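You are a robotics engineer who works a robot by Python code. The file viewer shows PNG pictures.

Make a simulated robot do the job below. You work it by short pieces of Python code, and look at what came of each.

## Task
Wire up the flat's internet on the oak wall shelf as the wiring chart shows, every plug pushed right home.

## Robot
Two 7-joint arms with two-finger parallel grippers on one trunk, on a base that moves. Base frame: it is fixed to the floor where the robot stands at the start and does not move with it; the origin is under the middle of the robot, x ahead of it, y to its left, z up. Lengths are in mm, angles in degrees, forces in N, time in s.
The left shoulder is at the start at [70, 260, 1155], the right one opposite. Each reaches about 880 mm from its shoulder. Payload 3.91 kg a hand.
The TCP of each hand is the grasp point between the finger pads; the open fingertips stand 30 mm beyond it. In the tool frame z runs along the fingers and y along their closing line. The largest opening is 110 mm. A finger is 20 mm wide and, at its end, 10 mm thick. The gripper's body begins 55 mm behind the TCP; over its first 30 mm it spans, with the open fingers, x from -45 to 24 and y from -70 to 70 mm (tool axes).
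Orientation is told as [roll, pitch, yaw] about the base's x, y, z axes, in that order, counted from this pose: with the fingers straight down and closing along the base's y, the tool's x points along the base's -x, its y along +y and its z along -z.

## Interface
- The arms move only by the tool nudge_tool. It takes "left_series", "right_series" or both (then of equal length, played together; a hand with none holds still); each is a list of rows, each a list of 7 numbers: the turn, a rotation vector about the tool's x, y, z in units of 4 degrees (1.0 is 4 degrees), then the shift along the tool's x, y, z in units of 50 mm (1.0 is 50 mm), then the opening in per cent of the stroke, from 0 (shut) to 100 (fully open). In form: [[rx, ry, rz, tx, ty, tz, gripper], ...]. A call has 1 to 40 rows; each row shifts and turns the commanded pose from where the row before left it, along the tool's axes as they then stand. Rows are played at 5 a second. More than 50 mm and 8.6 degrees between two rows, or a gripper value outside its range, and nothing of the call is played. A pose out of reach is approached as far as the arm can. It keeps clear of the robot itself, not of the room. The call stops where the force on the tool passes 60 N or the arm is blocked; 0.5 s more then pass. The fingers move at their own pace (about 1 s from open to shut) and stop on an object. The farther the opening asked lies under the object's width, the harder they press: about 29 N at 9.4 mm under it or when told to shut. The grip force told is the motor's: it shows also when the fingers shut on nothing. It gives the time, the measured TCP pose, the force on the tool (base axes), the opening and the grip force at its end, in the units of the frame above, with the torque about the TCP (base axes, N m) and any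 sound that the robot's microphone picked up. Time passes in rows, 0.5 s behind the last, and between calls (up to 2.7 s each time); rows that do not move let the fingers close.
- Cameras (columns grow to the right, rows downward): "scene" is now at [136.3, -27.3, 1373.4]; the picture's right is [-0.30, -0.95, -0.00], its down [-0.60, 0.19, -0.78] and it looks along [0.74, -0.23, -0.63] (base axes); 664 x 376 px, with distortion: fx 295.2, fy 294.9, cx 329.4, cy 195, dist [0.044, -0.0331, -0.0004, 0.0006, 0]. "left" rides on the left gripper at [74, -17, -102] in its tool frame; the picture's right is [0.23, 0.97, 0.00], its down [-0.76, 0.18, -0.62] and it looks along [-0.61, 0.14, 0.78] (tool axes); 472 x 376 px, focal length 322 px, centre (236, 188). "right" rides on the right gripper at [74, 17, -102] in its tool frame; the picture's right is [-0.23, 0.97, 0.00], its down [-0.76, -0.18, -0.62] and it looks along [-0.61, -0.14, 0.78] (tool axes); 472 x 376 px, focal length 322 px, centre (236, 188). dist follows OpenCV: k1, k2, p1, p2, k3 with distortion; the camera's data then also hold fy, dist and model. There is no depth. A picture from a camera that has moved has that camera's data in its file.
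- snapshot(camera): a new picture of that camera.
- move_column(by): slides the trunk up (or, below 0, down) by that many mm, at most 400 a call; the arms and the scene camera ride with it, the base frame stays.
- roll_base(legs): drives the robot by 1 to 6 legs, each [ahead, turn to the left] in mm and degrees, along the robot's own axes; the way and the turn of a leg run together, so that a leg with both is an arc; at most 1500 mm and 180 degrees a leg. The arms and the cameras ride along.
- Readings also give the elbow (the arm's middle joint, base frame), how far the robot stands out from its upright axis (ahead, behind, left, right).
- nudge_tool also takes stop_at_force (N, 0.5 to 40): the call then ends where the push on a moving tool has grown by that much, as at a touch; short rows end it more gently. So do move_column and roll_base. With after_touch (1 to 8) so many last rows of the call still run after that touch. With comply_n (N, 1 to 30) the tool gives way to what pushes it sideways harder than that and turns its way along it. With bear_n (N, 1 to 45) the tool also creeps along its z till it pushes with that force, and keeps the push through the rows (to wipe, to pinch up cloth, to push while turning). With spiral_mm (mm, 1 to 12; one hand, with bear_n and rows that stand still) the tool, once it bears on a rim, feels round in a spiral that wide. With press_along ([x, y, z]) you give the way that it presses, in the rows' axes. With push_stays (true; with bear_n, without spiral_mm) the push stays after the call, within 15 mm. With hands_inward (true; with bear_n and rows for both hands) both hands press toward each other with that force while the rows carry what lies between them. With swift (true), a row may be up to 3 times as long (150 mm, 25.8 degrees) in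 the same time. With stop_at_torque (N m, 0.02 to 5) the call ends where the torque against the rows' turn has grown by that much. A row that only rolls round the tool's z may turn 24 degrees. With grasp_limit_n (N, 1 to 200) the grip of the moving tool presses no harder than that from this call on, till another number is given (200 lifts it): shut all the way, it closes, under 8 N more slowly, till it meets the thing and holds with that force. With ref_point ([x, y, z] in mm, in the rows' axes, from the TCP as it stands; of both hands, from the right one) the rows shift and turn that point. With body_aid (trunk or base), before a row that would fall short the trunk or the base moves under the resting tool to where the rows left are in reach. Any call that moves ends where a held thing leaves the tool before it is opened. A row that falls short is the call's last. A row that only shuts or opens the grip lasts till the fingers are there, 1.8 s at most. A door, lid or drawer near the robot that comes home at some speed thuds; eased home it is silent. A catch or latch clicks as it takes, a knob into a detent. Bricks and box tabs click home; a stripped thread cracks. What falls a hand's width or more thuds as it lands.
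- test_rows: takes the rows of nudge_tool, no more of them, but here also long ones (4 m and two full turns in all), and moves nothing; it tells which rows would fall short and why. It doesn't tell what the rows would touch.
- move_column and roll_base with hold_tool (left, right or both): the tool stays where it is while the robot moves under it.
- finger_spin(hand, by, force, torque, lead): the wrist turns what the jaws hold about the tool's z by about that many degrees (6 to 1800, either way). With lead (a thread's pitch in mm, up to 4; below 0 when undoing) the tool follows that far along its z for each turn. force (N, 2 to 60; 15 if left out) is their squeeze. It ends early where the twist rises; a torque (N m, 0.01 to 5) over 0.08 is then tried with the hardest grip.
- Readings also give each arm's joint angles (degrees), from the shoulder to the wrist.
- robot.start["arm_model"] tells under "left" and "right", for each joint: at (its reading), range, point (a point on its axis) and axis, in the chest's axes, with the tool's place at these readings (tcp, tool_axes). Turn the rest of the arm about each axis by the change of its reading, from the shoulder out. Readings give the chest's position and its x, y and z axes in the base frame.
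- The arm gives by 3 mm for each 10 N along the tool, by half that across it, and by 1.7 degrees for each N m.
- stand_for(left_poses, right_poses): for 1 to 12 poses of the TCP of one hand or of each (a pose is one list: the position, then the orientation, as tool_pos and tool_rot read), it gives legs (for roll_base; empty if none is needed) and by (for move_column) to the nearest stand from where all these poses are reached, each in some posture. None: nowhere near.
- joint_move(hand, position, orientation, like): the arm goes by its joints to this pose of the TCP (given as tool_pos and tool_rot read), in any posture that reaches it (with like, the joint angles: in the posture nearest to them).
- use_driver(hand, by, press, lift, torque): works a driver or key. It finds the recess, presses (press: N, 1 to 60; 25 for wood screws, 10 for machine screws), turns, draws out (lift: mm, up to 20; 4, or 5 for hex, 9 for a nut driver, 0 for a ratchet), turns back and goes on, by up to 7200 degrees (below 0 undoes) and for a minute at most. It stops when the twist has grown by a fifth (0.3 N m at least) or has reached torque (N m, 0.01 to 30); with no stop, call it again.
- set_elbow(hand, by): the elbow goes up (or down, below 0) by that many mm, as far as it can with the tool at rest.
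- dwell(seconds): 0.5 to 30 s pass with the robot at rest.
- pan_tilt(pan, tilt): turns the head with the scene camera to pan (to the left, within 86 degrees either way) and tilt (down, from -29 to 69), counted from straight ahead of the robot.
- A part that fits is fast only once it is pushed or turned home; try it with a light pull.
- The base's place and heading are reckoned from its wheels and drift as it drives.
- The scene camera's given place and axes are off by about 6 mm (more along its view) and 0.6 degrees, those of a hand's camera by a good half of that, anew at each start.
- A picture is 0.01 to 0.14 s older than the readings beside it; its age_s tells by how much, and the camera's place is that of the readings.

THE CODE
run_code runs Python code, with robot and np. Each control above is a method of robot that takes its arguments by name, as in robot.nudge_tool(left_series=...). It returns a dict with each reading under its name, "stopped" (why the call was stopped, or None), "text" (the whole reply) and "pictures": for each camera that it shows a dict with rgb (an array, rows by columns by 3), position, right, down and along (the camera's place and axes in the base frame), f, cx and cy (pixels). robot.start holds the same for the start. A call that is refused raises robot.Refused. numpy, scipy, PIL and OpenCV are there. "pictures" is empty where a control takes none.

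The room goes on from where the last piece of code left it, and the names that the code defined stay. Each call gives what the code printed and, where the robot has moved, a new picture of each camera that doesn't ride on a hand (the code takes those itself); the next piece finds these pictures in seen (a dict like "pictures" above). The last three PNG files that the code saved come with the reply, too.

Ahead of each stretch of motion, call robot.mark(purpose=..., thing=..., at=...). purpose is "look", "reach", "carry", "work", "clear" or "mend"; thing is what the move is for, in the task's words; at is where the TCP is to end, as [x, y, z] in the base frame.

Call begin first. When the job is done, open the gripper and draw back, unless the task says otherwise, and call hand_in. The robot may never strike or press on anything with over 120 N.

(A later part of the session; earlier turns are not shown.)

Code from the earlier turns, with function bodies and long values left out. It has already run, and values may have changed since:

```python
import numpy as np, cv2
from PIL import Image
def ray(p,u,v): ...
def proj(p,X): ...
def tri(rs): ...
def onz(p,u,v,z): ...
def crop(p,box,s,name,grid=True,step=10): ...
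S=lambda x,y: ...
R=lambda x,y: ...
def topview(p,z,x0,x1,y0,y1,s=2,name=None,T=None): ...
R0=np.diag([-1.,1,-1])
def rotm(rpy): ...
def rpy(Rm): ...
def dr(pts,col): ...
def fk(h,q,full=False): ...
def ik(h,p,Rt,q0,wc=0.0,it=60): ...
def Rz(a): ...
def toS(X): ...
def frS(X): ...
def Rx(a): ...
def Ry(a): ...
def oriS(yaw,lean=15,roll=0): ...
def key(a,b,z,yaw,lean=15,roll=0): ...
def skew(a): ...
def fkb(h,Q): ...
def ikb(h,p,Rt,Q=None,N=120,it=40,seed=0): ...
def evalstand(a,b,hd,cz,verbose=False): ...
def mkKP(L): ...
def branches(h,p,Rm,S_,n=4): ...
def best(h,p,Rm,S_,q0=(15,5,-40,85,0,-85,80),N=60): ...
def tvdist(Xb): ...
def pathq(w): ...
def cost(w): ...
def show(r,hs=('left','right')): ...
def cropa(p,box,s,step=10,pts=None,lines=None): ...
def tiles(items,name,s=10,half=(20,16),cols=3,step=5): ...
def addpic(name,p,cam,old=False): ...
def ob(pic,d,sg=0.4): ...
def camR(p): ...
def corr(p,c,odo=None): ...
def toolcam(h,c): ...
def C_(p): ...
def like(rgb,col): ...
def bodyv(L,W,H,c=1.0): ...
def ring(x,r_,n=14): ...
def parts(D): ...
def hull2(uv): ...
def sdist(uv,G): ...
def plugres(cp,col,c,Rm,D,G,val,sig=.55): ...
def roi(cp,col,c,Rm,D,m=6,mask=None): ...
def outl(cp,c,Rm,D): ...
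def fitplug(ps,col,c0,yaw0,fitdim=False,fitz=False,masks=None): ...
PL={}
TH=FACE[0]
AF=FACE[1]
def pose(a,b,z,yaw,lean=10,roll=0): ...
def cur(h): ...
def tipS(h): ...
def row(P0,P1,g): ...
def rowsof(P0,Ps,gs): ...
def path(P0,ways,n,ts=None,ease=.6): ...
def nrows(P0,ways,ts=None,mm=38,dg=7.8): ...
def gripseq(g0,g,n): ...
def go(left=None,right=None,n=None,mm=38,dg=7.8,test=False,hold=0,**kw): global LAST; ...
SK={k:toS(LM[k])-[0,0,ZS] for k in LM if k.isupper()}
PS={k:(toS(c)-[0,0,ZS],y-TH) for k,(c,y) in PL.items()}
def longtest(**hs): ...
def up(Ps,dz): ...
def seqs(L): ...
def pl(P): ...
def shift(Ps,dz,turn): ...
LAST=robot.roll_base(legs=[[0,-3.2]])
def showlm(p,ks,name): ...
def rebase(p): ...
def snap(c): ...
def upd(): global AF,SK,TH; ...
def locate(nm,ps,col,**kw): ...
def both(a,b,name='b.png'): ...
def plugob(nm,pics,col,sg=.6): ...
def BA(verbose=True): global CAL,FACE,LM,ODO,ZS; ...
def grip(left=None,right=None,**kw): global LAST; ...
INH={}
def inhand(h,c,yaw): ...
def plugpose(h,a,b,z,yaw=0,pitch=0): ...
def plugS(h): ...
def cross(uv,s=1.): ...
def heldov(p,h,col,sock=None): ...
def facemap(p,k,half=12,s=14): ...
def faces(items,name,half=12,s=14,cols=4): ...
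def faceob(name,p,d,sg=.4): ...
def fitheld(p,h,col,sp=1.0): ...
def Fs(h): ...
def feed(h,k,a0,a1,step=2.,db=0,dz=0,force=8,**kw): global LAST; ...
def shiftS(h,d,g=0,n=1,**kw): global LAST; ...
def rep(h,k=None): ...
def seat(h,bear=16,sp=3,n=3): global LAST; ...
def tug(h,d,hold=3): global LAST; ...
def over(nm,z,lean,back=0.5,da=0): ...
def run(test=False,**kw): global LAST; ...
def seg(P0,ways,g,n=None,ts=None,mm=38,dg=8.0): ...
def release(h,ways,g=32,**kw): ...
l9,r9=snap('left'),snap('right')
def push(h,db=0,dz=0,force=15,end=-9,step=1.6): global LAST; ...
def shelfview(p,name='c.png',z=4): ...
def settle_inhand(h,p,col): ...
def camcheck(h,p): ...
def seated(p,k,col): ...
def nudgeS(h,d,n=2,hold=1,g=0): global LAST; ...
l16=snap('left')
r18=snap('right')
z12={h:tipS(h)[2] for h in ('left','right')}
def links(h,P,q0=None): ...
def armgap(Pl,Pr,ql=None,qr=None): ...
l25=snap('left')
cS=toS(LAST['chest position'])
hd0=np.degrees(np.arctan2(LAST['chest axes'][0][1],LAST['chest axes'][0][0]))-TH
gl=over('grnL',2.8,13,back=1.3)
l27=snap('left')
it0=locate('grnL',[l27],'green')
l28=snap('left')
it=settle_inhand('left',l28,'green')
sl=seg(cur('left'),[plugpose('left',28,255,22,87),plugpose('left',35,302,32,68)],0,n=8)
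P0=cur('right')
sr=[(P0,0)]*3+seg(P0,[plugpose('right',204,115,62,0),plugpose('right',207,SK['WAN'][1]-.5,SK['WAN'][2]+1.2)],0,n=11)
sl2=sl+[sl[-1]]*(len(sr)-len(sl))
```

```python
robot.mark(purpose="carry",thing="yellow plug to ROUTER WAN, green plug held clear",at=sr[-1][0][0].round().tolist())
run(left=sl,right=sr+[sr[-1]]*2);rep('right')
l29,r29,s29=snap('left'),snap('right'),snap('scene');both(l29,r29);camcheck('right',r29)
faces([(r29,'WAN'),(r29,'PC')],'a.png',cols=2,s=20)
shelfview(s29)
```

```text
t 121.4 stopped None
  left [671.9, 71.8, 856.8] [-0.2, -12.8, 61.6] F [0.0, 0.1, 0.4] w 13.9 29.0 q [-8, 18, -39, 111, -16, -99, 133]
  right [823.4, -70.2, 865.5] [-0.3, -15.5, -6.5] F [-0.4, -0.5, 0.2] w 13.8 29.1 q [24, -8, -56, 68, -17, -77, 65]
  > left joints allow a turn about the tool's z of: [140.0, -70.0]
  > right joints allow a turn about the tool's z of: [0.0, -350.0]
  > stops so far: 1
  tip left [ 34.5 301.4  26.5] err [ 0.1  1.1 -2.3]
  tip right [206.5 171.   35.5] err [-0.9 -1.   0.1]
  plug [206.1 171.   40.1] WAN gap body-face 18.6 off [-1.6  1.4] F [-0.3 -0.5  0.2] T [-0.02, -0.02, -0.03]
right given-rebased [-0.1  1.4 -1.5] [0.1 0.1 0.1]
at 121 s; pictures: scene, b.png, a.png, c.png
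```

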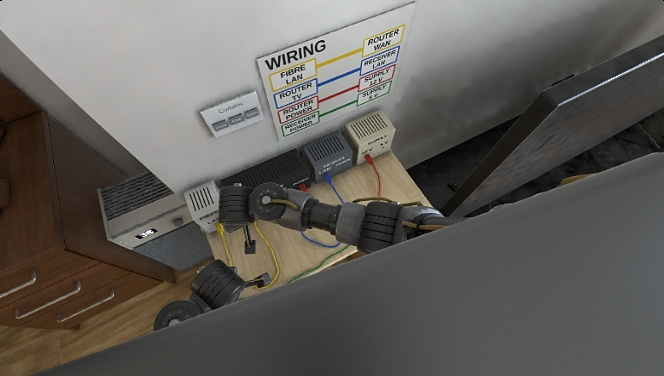

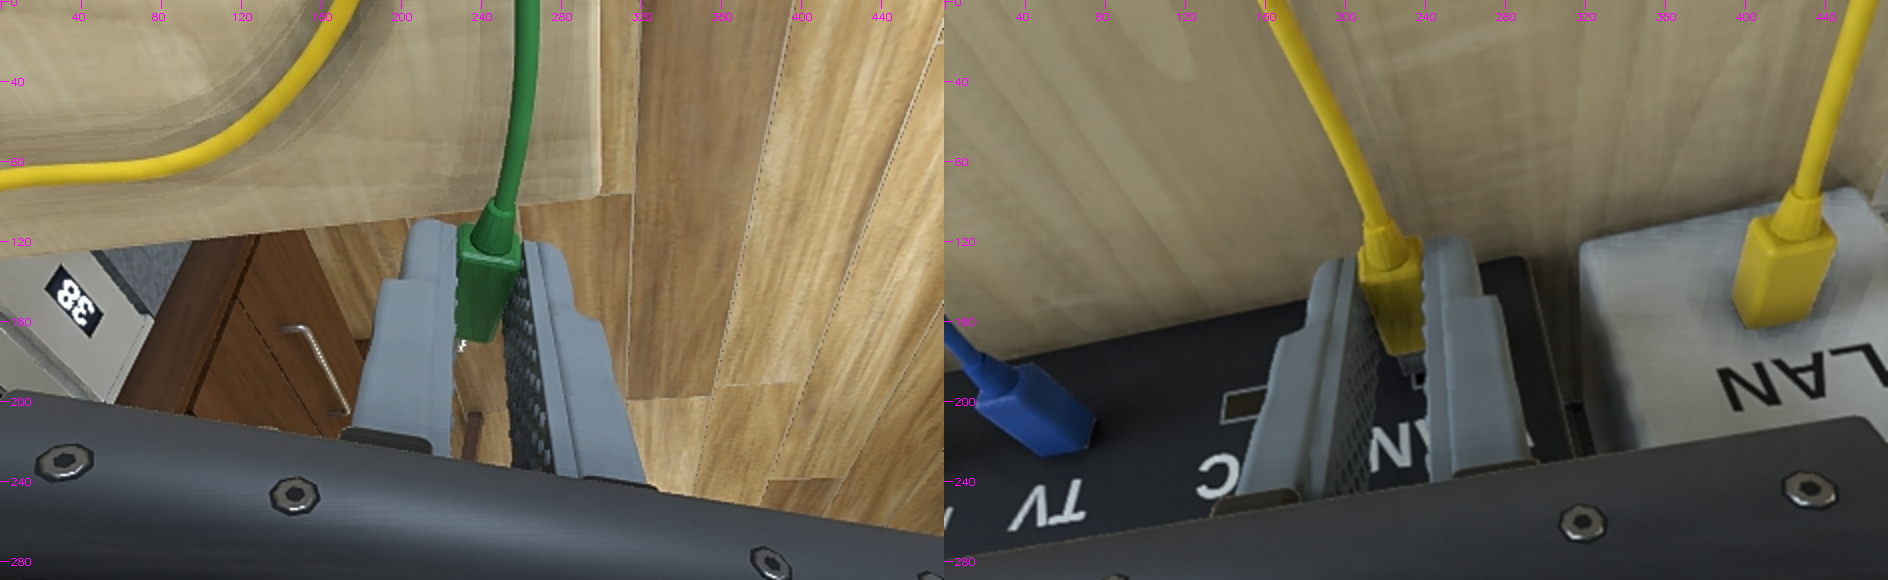

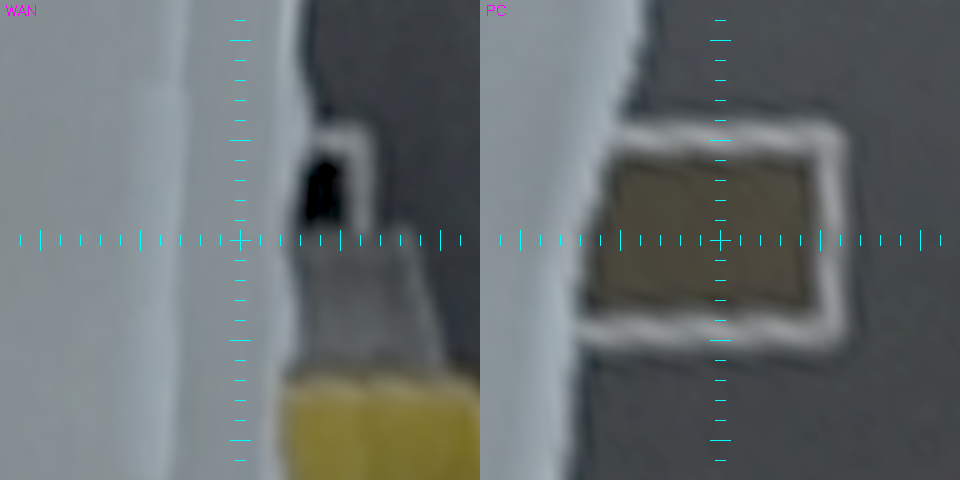

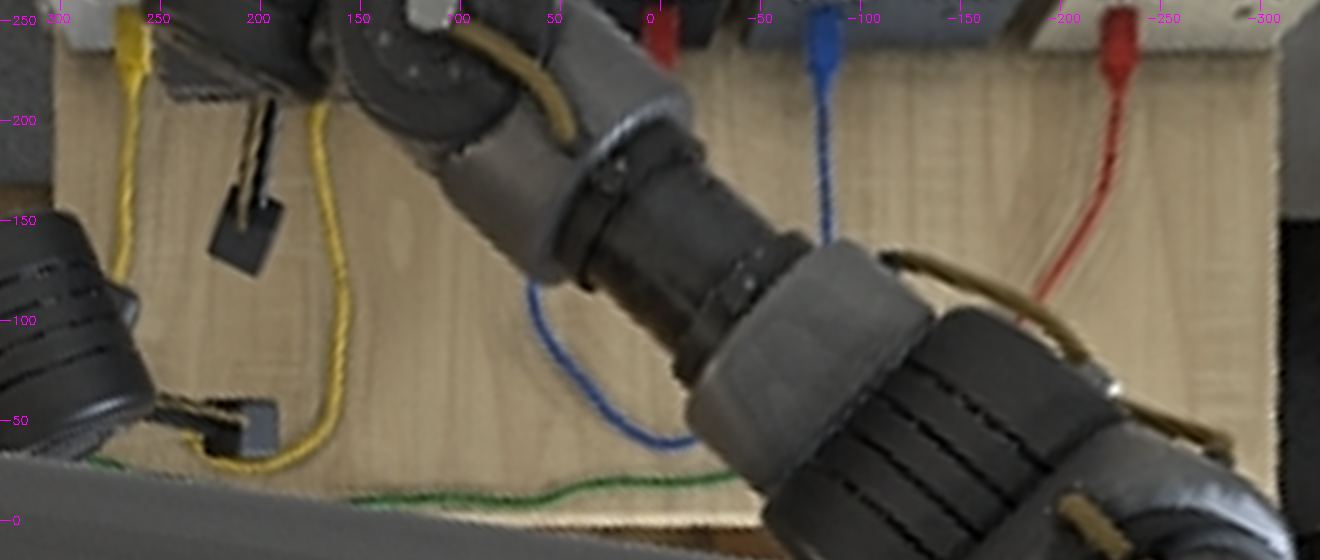

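```python
robot.mark(purpose="work",thing="yellow plug into ROUTER WAN",at=plugpose('right',AF-13.15,*SK['WAN'][1:])[0].round().tolist())
nudgeS('right',[4,2.5,-.9],hold=2)
r30=snap('right');camcheck('right',r30);faces([(r30,'WAN'),(r30,'PC')],'a.png',cols=2,s=20)
```

```text
t 122.5 stopped None
  right [827.6, -66.7, 866.3] [-0.1, -15.4, -6.5] F [0.0, -0.6, 0.9] w 13.8 29.1 q [25, -9, -56, 66, -20, -76, 68]
  > right joints allow a turn about the tool's z of: [0.0, -340.0]
  > stops so far: 1
  plug [209.9 175.1  40.9] WAN gap body-face 14.9 off [2.4 2.1] F [ 0.1 -0.6  0.9] T [-0.04, -0.08, 0.01]
right given-rebased [ 0.8  0.1 -2.9] [-0.   0.1  0.1]
at 122 s; pictures: scene, a.png
```

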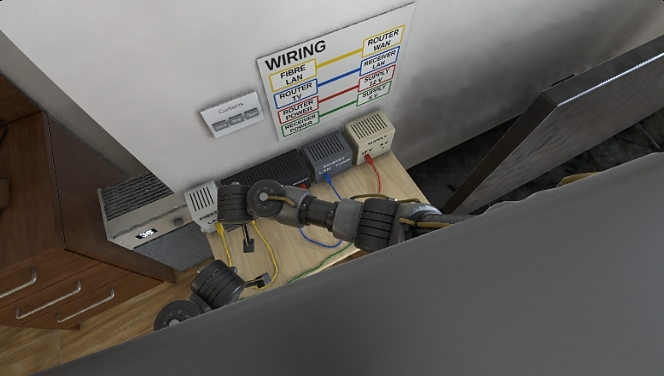

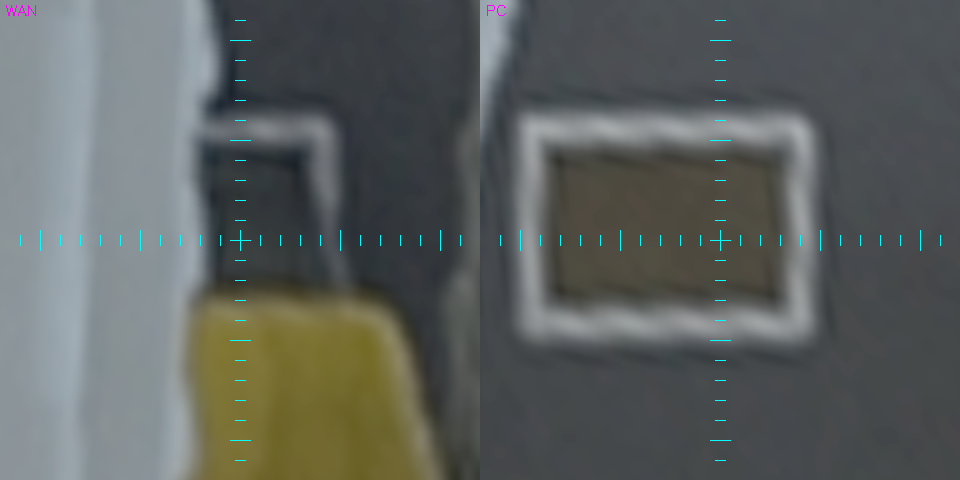

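```python
push('right',0,-.9,force=16,end=-10)
r31=snap('right');tiles([(r31,226,165)],'a.png',s=7,half=(60,60),cols=1,step=10)
```

```text
t 125.8 stopped stopped in row 14 (right hand): the force on the tool changed by as much as was asked; the commanded pose now lies on the row's line, as far along as the tool got
  right [839.1, -68.8, 865.7] [-0.4, -14.8, -6.4] F [-1.9, -2.5, 3.4] w 13.8 29.2 q [28, -10, -55, 62, -23, -75, 70]
  > right joints allow a turn about the tool's z of: [0.0, -340.0]
  > heard: snap
  > stops so far: 1
  > stopped in row 14 (right hand): the force on the tool changed by as much as was asked; the commanded pose now lies on the row's line, as far along as the tool got
  plug [221.3 174.1  40.2] WAN gap body-face 3.5 off [1.5 1.5] F [-1.6 -2.7  3.4] T [-0.04, 0.0, -0.02]
at 126 s; pictures: scene, a.png
```

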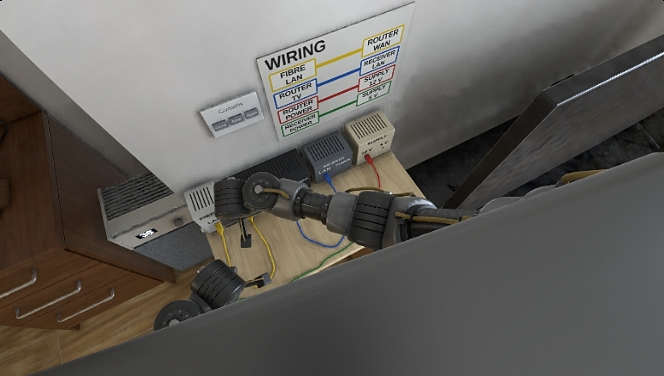

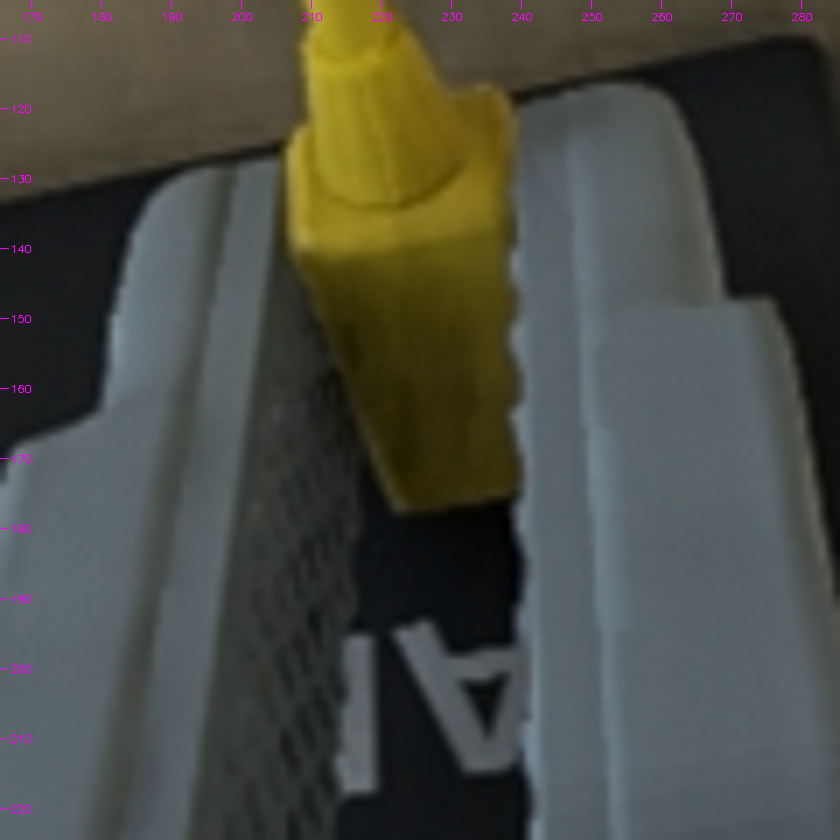

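```python
faces([(r31,'WAN'),(r18,'RL'),(l16,'TV'),(l25,'FIB'),(r31,'PC'),(r18,'RP'),(l16,'PC'),(l25,'WAN')],'a.png',cols=4,s=15)
camcheck('right',r31)
```

```text
right given-rebased [ 0.3  2.1 -0.3] [ 0.  -0.1  0.1]
at 126 s; pictures: a.png
```

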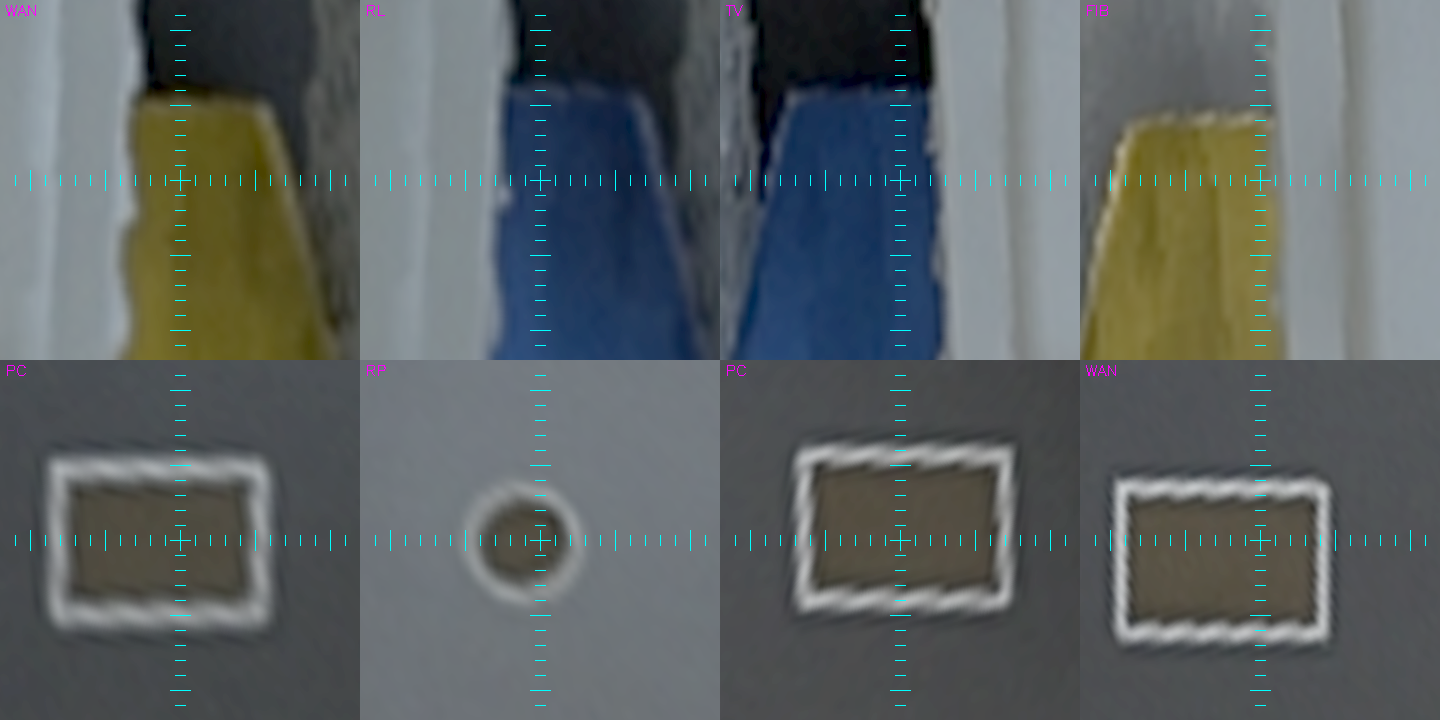

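```python
PS['grnR']=(np.array([28,-141,6.2]),-90.);PL['grnR']=(frS([28,-141,ZS+6.2]),-90+TH)
t_=tipS('right')
sr=release('right',[pose(t_[0]-5,t_[1]-3,t_[2]+24,0,15),pose(185,60,72,-8,15),pose(100,-100,62,-55,14),over('grnR',46,13)],g=30)
print([armgap(cur('left'),P)[0] for P,g in sr[::2]])
run(right=sr,test=True)
robot.mark(purpose="clear",thing="yellow plug in ROUTER WAN, on to the green cable's right plug",at=sr[-1][0][0].round().tolist())
run(right=sr+[sr[-1]])
l32,r32,s32=snap('left'),snap('right'),snap('scene');both(l32,r32);shelfview(s32)
```

```text
[31, 34, 33, 40, 57, 78, 100, 121, 136, 146, 156, 163, 167]
25 every row is in reach
t 131.9 stopped None
  right [620.5, -355.7, 870.6] [0.7, -12.7, -96.4] F [0.4, -1.1, 0.6] w 29.7 0.0 q [-7, 17, -27, 109, -1, -99, 112]
  > right joints allow a turn about the tool's z of: [90.0, -130.0]
  > stops so far: 1
  tip right [  29.2 -141.9   40.2] err [ 0.9 -1.6 -5.7]
at 132 s; pictures: scene, b.png, c.png
```

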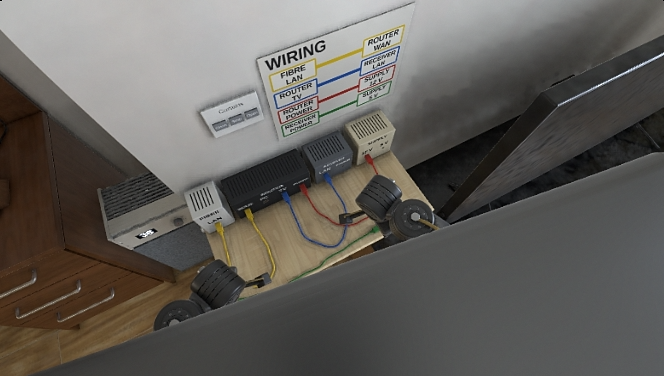

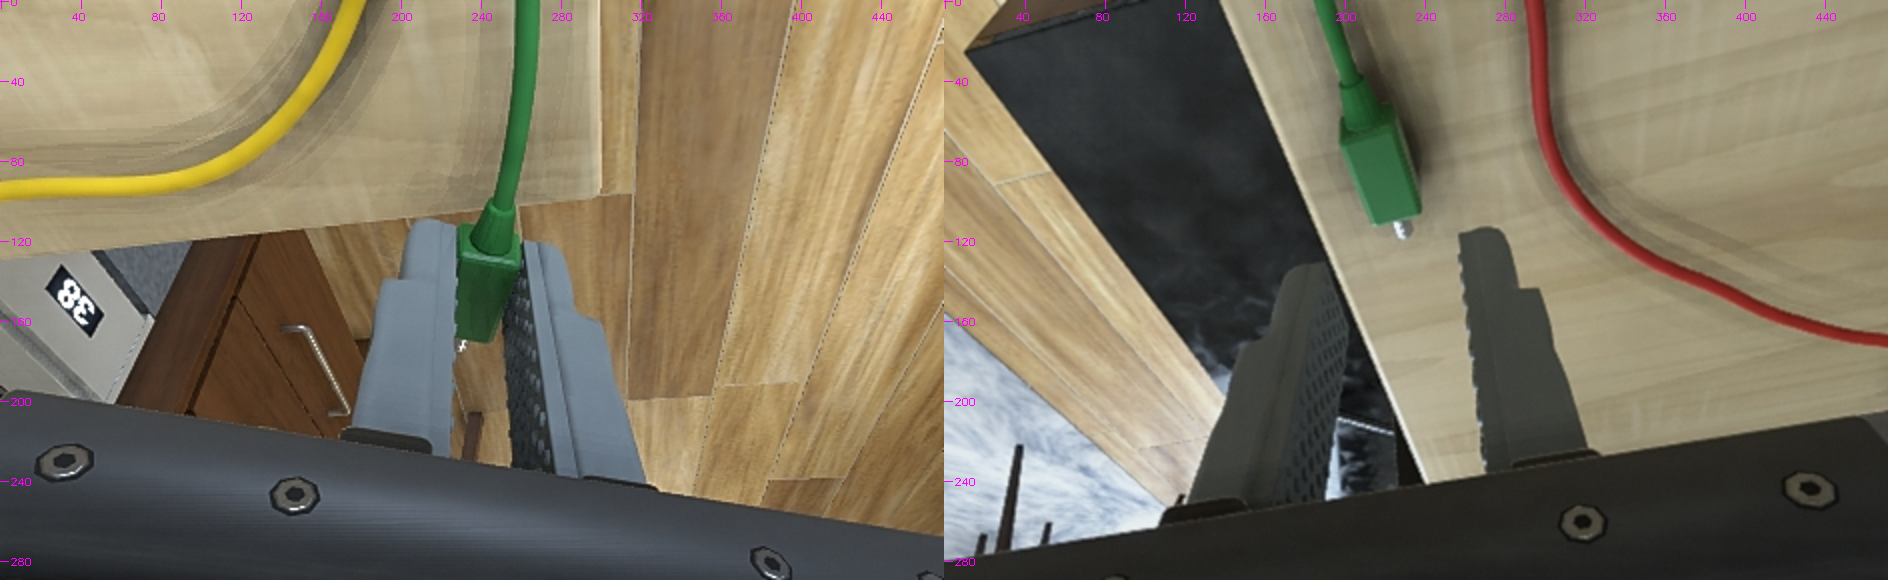

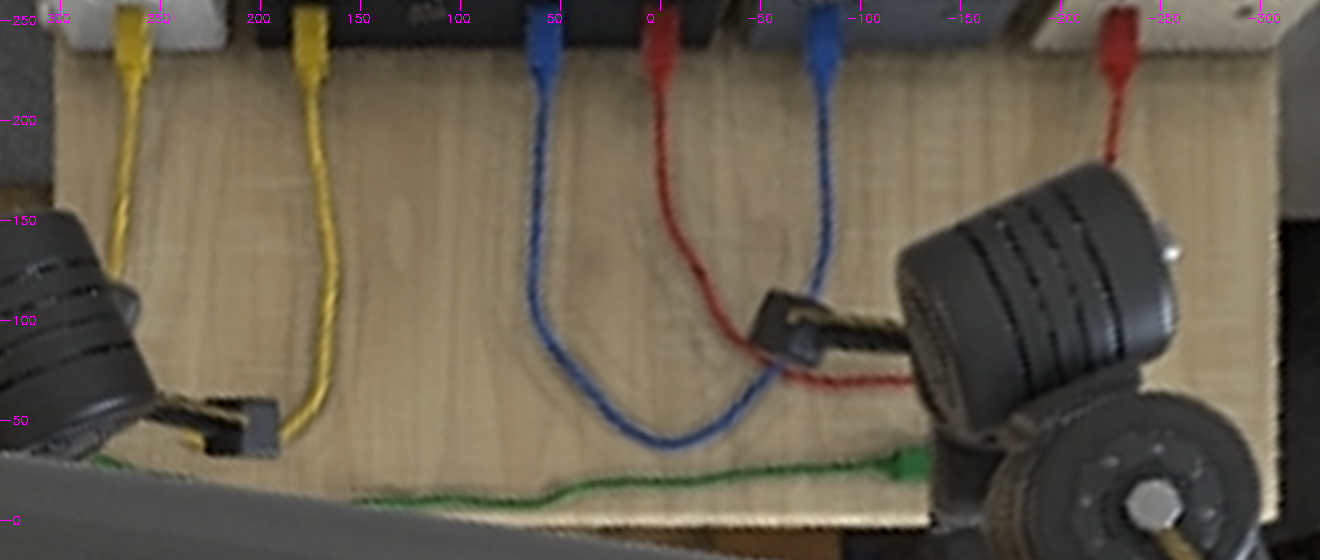

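```python
PL['grnR']=(onz(C_(r32),218,82,ZS+6),-90+TH)
tiles(locate('grnR',[r32],'green'),'a.png',s=5,half=(60,60),cols=1,step=10)
gr=over('grnR',2.9,15,back=1.5)
robot.mark(purpose="reach",thing="green cable's right plug",at=gr[0].round().tolist())
run(right=seg(cur('right'),[gr],28,n=5),stop_at_force=8)
r33=snap('right');Image.fromarray(cropa(r33,(100,0,372,260),3,20)).save('b.png')
```

```text
grnR [  28.1 -132.4    6.2] -88.1 0.163 
t 133.9 stopped None
  right [621.3, -342.6, 833.6] [0.1, -14.6, -94.7] F [-0.2, -0.4, -0.6] w 27.8 0.0 q [-4, 19, -35, 102, -1, -94, 118]
  > right joints allow a turn about the tool's z of: [110.0, -340.0]
  > stops so far: 1
  tip right [  28.5 -129.8    3.5] err [0.4 0.9 0.6]
at 134 s; pictures: scene, a.png, b.png
```

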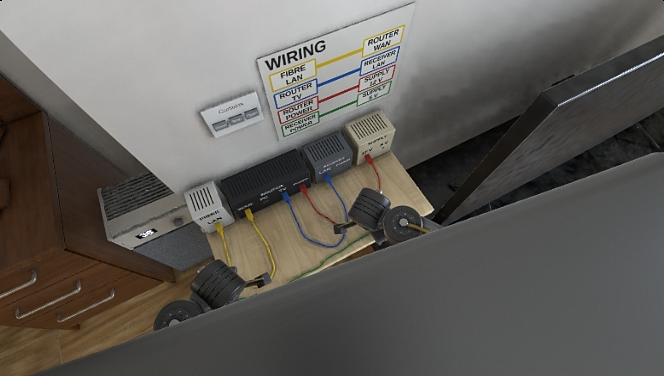

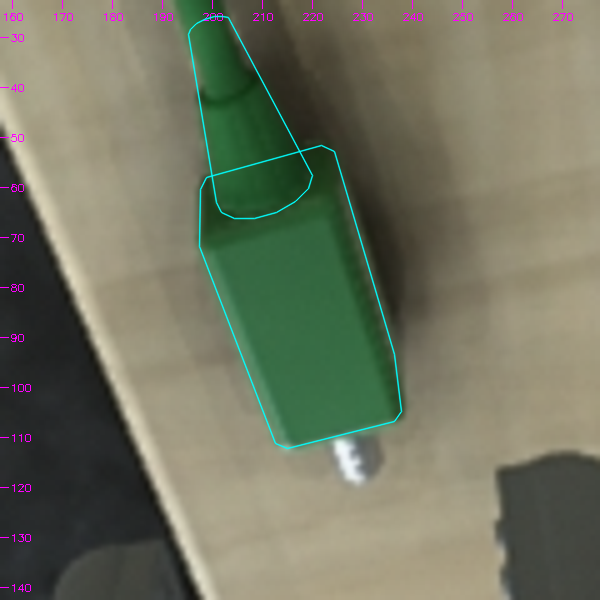

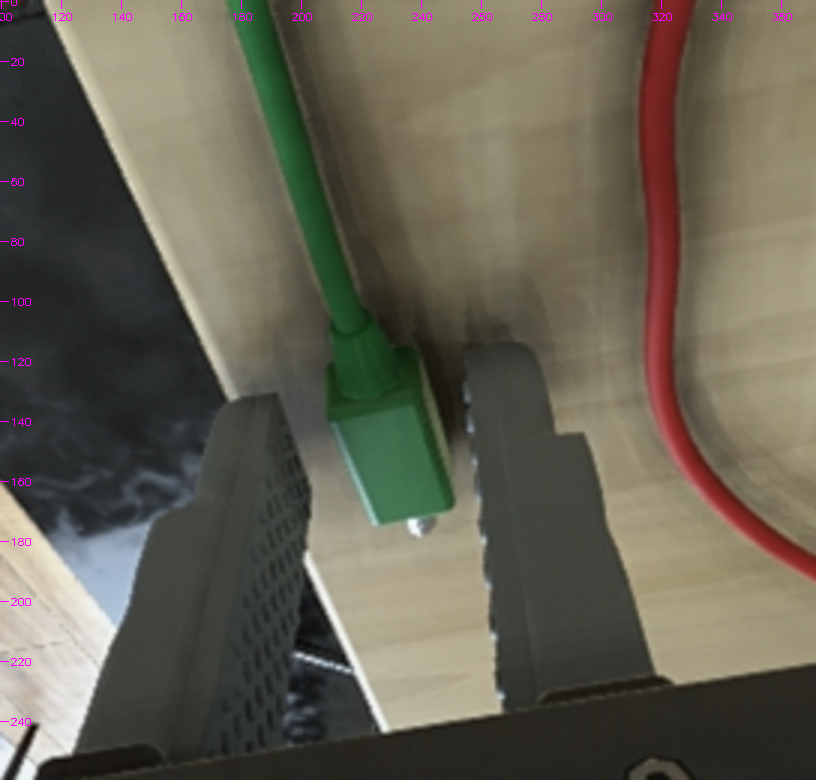

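```python
z12['right']=tipS('right')[2]
grip(right=[18,0,0])
r34=snap('right');tiles([settle_inhand('right',r34,'green')],'a.png',s=7,half=(45,52),cols=1,step=10)
print(plugS('left'),plugS('right'))
wl=[plugpose('left',48,292,56,76,-2),plugpose('left',135,235,72,70,-2),plugpose('left',180,130,76,28),plugpose('left',196,50,70,0)]
wr=[plugpose('right',42,-138,52,-86),plugpose('right',130,-185,84,-72),plugpose('right',182,-258,72,-24),plugpose('right',209,SK['V5'][1]-.3,SK['V5'][2]+1.3)]
print([round(np.linalg.norm((a[0]+a[1]@INH['left'][0]+a[1]@(Ry(INH['left'][1])@R0)[:,0]*-22)-(b[0]+b[1]@INH['right'][0]+b[1]@(Ry(INH['right'][1])@R0)[:,0]*-22))) for a,b in zip([cur('left')]+wl,[cur('right')]+wr)])
ts=[0,.14,.42,.76,1]
n=max(nrows(cur('left'),wl,ts,dg=8.2),nrows(cur('right'),wr,ts,dg=8.2))
sl=seg(cur('left'),wl,0,n,ts);sr=seg(cur('right'),wr,0,n,ts)
print([round(np.linalg.norm((a[0]+a[1]@INH['left'][0]+a[1]@(Ry(INH['left'][1])@R0)[:,0]*-22)-(b[0]+b[1]@INH['right'][0]+b[1]@(Ry(INH['right'][1])@R0)[:,0]*-22))) for (a,_),(b,_) in zip(sl,sr)])
run(left=sl,right=sr,test=True)
```

```text
t 135.1 stopped None
  right [621.3, -342.7, 833.6] [0.1, -14.6, -94.7] F [-0.3, -0.4, 1.0] w 14.0 28.8 q [-4, 19, -35, 102, -1, -94, 118]
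  > right joints allow a turn about the tool's z of: [110.0, -340.0]
  > stops so far: 1
  tip right [  28.5 -129.9    3.5]
right in hand [-0.7  0.  27.4] 14.6
right along,side,up,pitch [0.33, 0.21, -0.06, 1.88]
[array([-1. ,  0. , 27.5]), np.float64(14.599978713109993)]
[ 34.9 303.2  31.3] [  28.5 -130.2    6.2]
[392, 387, 379, 369, 326]
[391, 390, 389, 388, 387, 386, 385, 384, 383, 381, 379, 377, 377, 377, 377, 376, 375, 371, 365, 359, 353, 347, 341, 335, 330, 326]
26 every row is in reach
at 135 s; pictures: scene, a.png
```

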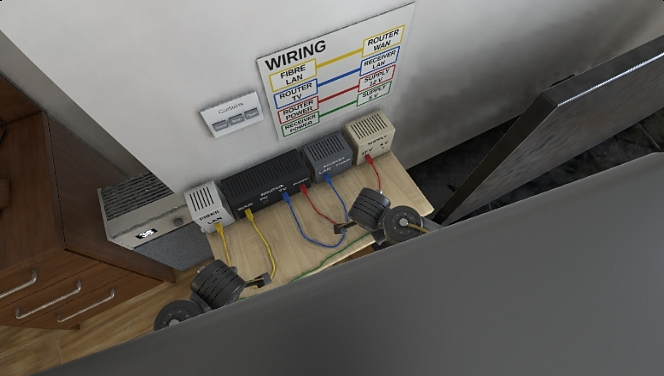

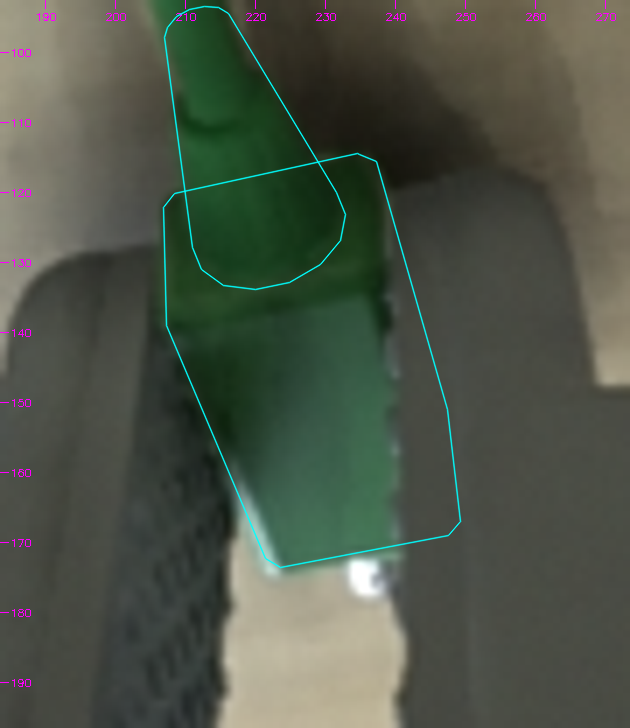

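```python
robot.mark(purpose="carry",thing="green cable to SUPPLY 5 V and RECEIVER POWER",at=wr[-1][0].round().tolist())
run(left=sl,right=sr+[sr[-1]]*2);rep('right')
l35,r35,s35=snap('left'),snap('right'),snap('scene');both(l35,r35);camcheck('right',r35)
faces([(r35,'V5'),(r35,'V12'),(r35,'RP'),(r9,'V12')],'a.png',cols=4,s=15)
shelfview(s35)
```

```text
t 140.8 stopped None
  left [798.6, -190.6, 896.8] [0.1, -12.7, -6.4] F [0.2, -0.8, 0.0] w 13.9 28.9 q [23, -7, -45, 75, -33, -88, 87]
  right [776.3, -513.7, 866.2] [-0.3, -14.3, -6.5] F [1.0, 0.6, -1.0] w 14.0 29.0 q [13, 8, 17, 78, -45, -76, 19]
  > left joints allow a turn about the tool's z of: [360.0, -80.0]
  > right joints allow a turn about the tool's z of: [210.0, -300.0]
  > stops so far: 1
  tip left [193.9  48.8  66.4] err [-0.2 -1.3 -0.3]
  tip right [ 208.8 -275.    36. ] err [ 0.3 -0.5 -1.3]
  plug [ 209.2 -275.    38.8] V5 gap body-face 15.5 off [-0.9  0. ] F [ 0.9  0.7 -1. ] T [0.01, 0.04, -0.02]
right given-rebased [ 2.   1.7 -0.3] [ 0. -0.  0.]
at 141 s; pictures: scene, b.png, a.png, c.png
```

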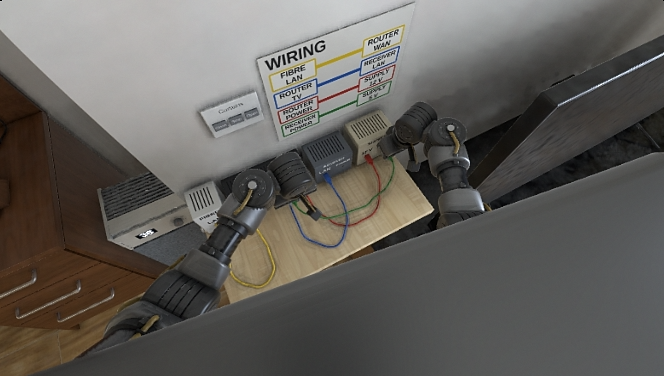

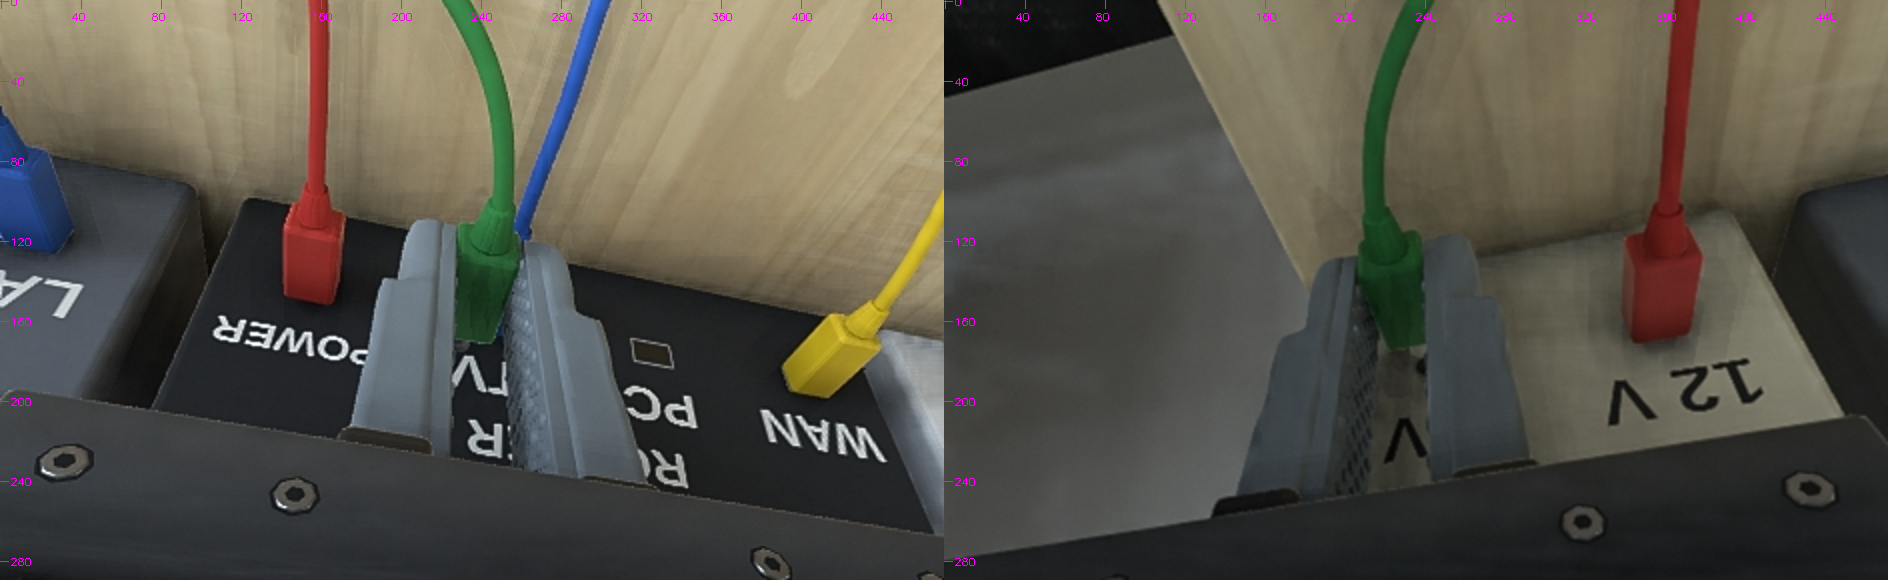

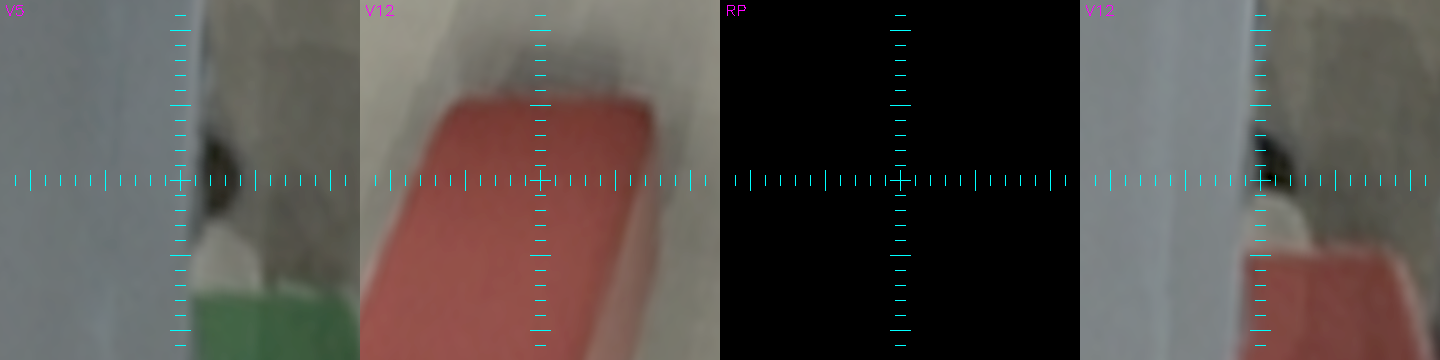

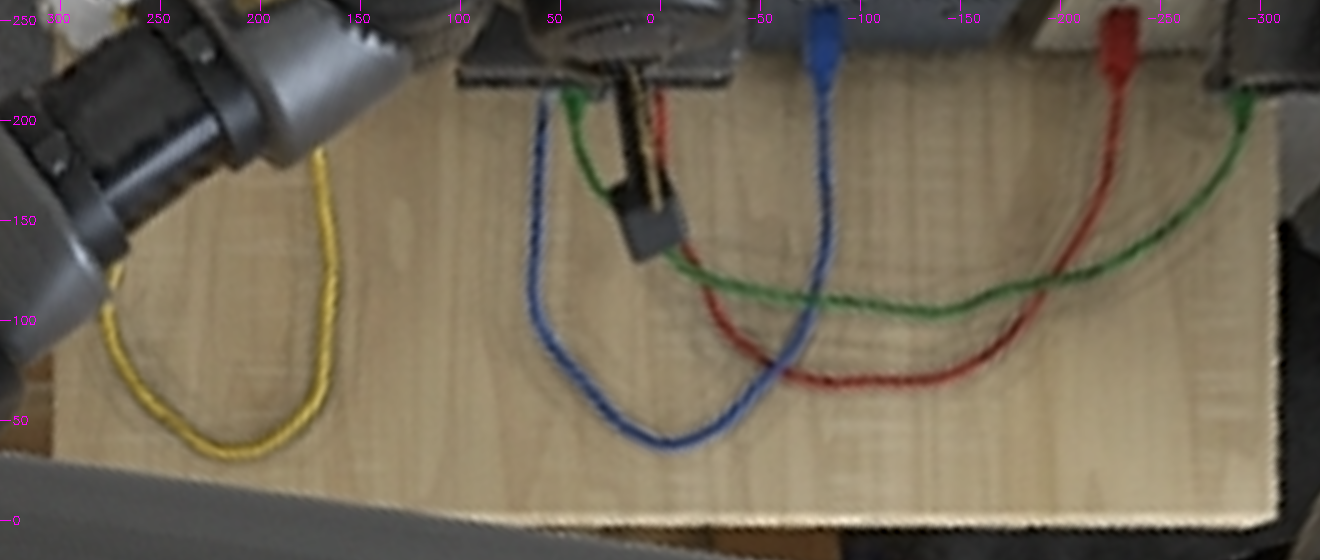

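```python
robot.mark(purpose="work",thing="green plug into SUPPLY 5 V",at=plugpose('right',AF-13.15,*SK['V5'][1:])[0].round().tolist())
push('right',.1,.7,force=15,end=-10)
r36=snap('right');faces([(r36,'V5'),(r36,'V12')],'a.png',cols=2,s=15)
```

```text
t 144.7 stopped stopped in row 17 (right hand): the force on the tool changed by as much as was asked; the commanded pose now lies on the row's line, as far along as the tool got
  right [791.5, -514.8, 868.0] [-0.4, -13.5, -6.3] F [-3.3, -0.7, -0.2] w 14.0 28.5 q [16, 9, 15, 75, -43, -76, 19]
  > right joints allow a turn about the tool's z of: [220.0, -300.0]
  > heard: snap
  > stops so far: 1
  > stopped in row 17 (right hand): the force on the tool changed by as much as was asked; the commanded pose now lies on the row's line, as far along as the tool got
  plug [ 224.  -274.4   40.5] V5 gap body-face 0.7 off [-0.4  1.7] F [-3.2 -1.1 -0.2] T [0.01, 0.06, -0.01]
at 145 s; pictures: scene, a.png
```

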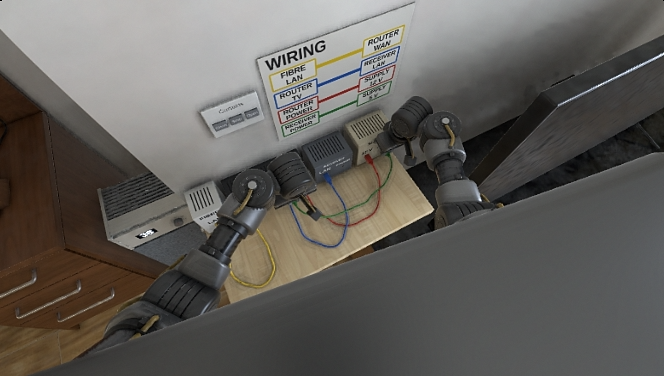

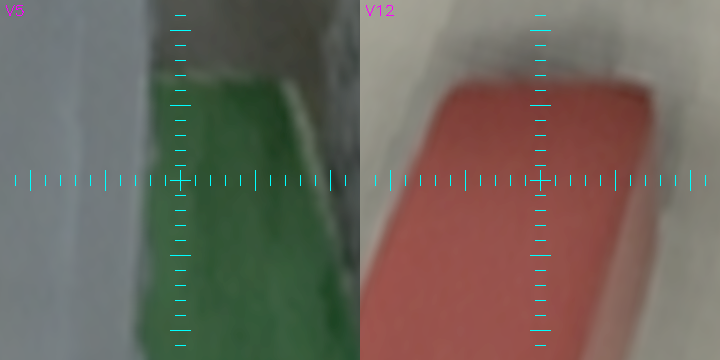

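```python
park=pose(30,-255,115,-12,25)
keep=LAST;fake=dict(LAST);A=Rz(-22)@np.array(LAST['chest axes']).T;fake['chest axes']=A.T.tolist()
for nm,L_ in (('now',keep),('turned',fake)):
    LAST=L_
    lk=links('right',park,[0,20,-10,110,0,-90,0])
    print(nm,[round(min(tvdist(a+(b-a)*t)-r_ for t in np.linspace(0,1,9))) for a,b,r_ in lk],toS(lk[0][0]).round())
print(armgap(plugpose('left',224,-133,40),park,[40,-10,-50,42,-30,-70,105],[0,20,-10,110,0,-90,0]))
LAST=keep
t_=tipS('right')
sr=release('right',[pose(t_[0]-6,t_[1]-1,t_[2]+25,0,14),pose(150,-265,100,-5,20),park],g=30)
run(right=sr,test=True)
```

```text
now [164, 81, 74, 54, 145, 92] [-211.   17. 1069.]
turned [153, 81, 74, 54, 145, 92] [-296.  -42. 1053.]
(79, (4, 3))
11 every row is in reach
at 145 s; pictures: scene
```

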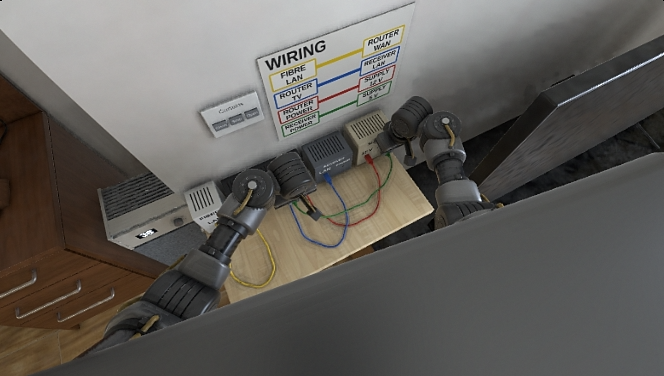

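```python
park=pose(35,-240,115,-6,25)
P0=cur('right')
sr=[(P0,30)]*2+seg(P0,[pose(t_[0]-6,t_[1]-1,t_[2]+25,0,14),pose(150,-260,100,-3,20),park],([0,.3,1],[30,30,80]),n=12)
robot.mark(purpose="clear",thing="green plug in SUPPLY 5 V",at=park[0].round().tolist())
run(right=sr);print(toS(LAST['right_elbow']),toS(LAST['left_elbow']))
r37=snap('right');Image.fromarray(cropa(r37,(0,0,472,290),3,40)).save('a.png')
```

```text
t 151.5 stopped None
  right [613.3, -462.3, 940.3] [0.2, -25.6, -12.6] F [0.7, 0.9, -0.1] w 79.9 0.1 q [-5, -10, 16, 122, 80, -91, -101]
  > right hand out of reach, approached as far as the arm can: row 14 (row 14: the arm would meet the robot's body; short by 11.0 mm and 0.0 degrees)
  > right joints allow a turn about the tool's z of: [270.0, 0.0]
  > stops so far: 1
  tip right [  46.6 -243.3  112.2] err [11.3 -3.4 -3. ]
[-224.   -56.1 1052.1] [  -6.2  312.2 1088.2]
at 151 s; pictures: scene, a.png
```

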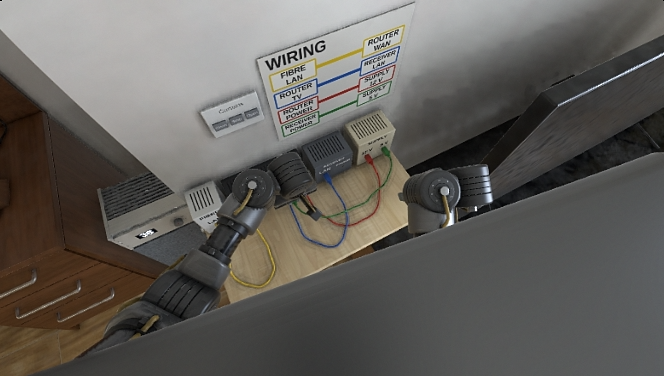

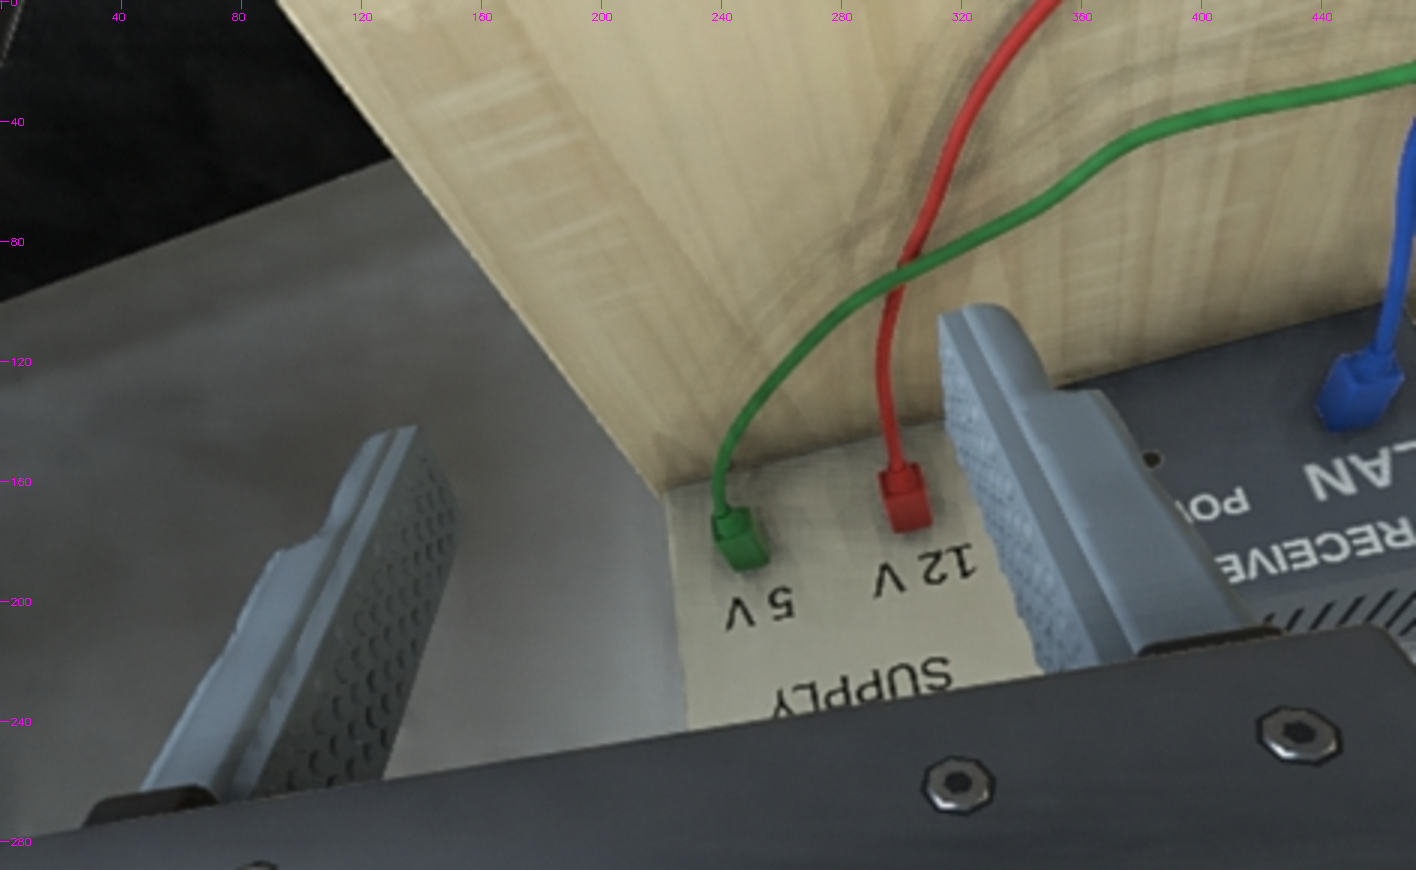

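```python
turns=np.linspace(-2,-22,11)
Pl=[shift([cur('left')],0,t)[0] for t in turns];Pr=[shift([cur('right')],0,t)[0] for t in turns]
tail=shift([plugpose('left',196,-60,70),plugpose('left',205,-125,50),plugpose('left',210,-133,40),plugpose('left',235,-133,40),plugpose('left',235,-145,40)],0,-22)
longtest(left=Pl+tail,right=Pr+[Pr[-1]]*5)
longtest(right=Pr)
```

```text
right hand would fall short: row 7, 8, 9, 10, 11, 12, 13, 14, 15, 16 (row 7: the arm would meet the robot's body; short by 6.0 mm and 1.0 degrees; another posture of the arm reaches the last pose; with body_aid the robot looks for a place from which the rows are in reach)
right hand would fall short: row 7, 8, 9, 10, 11 (row 7: the arm would meet the robot's body; short by 6.0 mm and 1.0 degrees; another posture of the arm reaches the last pose; with body_aid the robot looks for a place from which the rows are in reach)
at 151 s; pictures: scene
```

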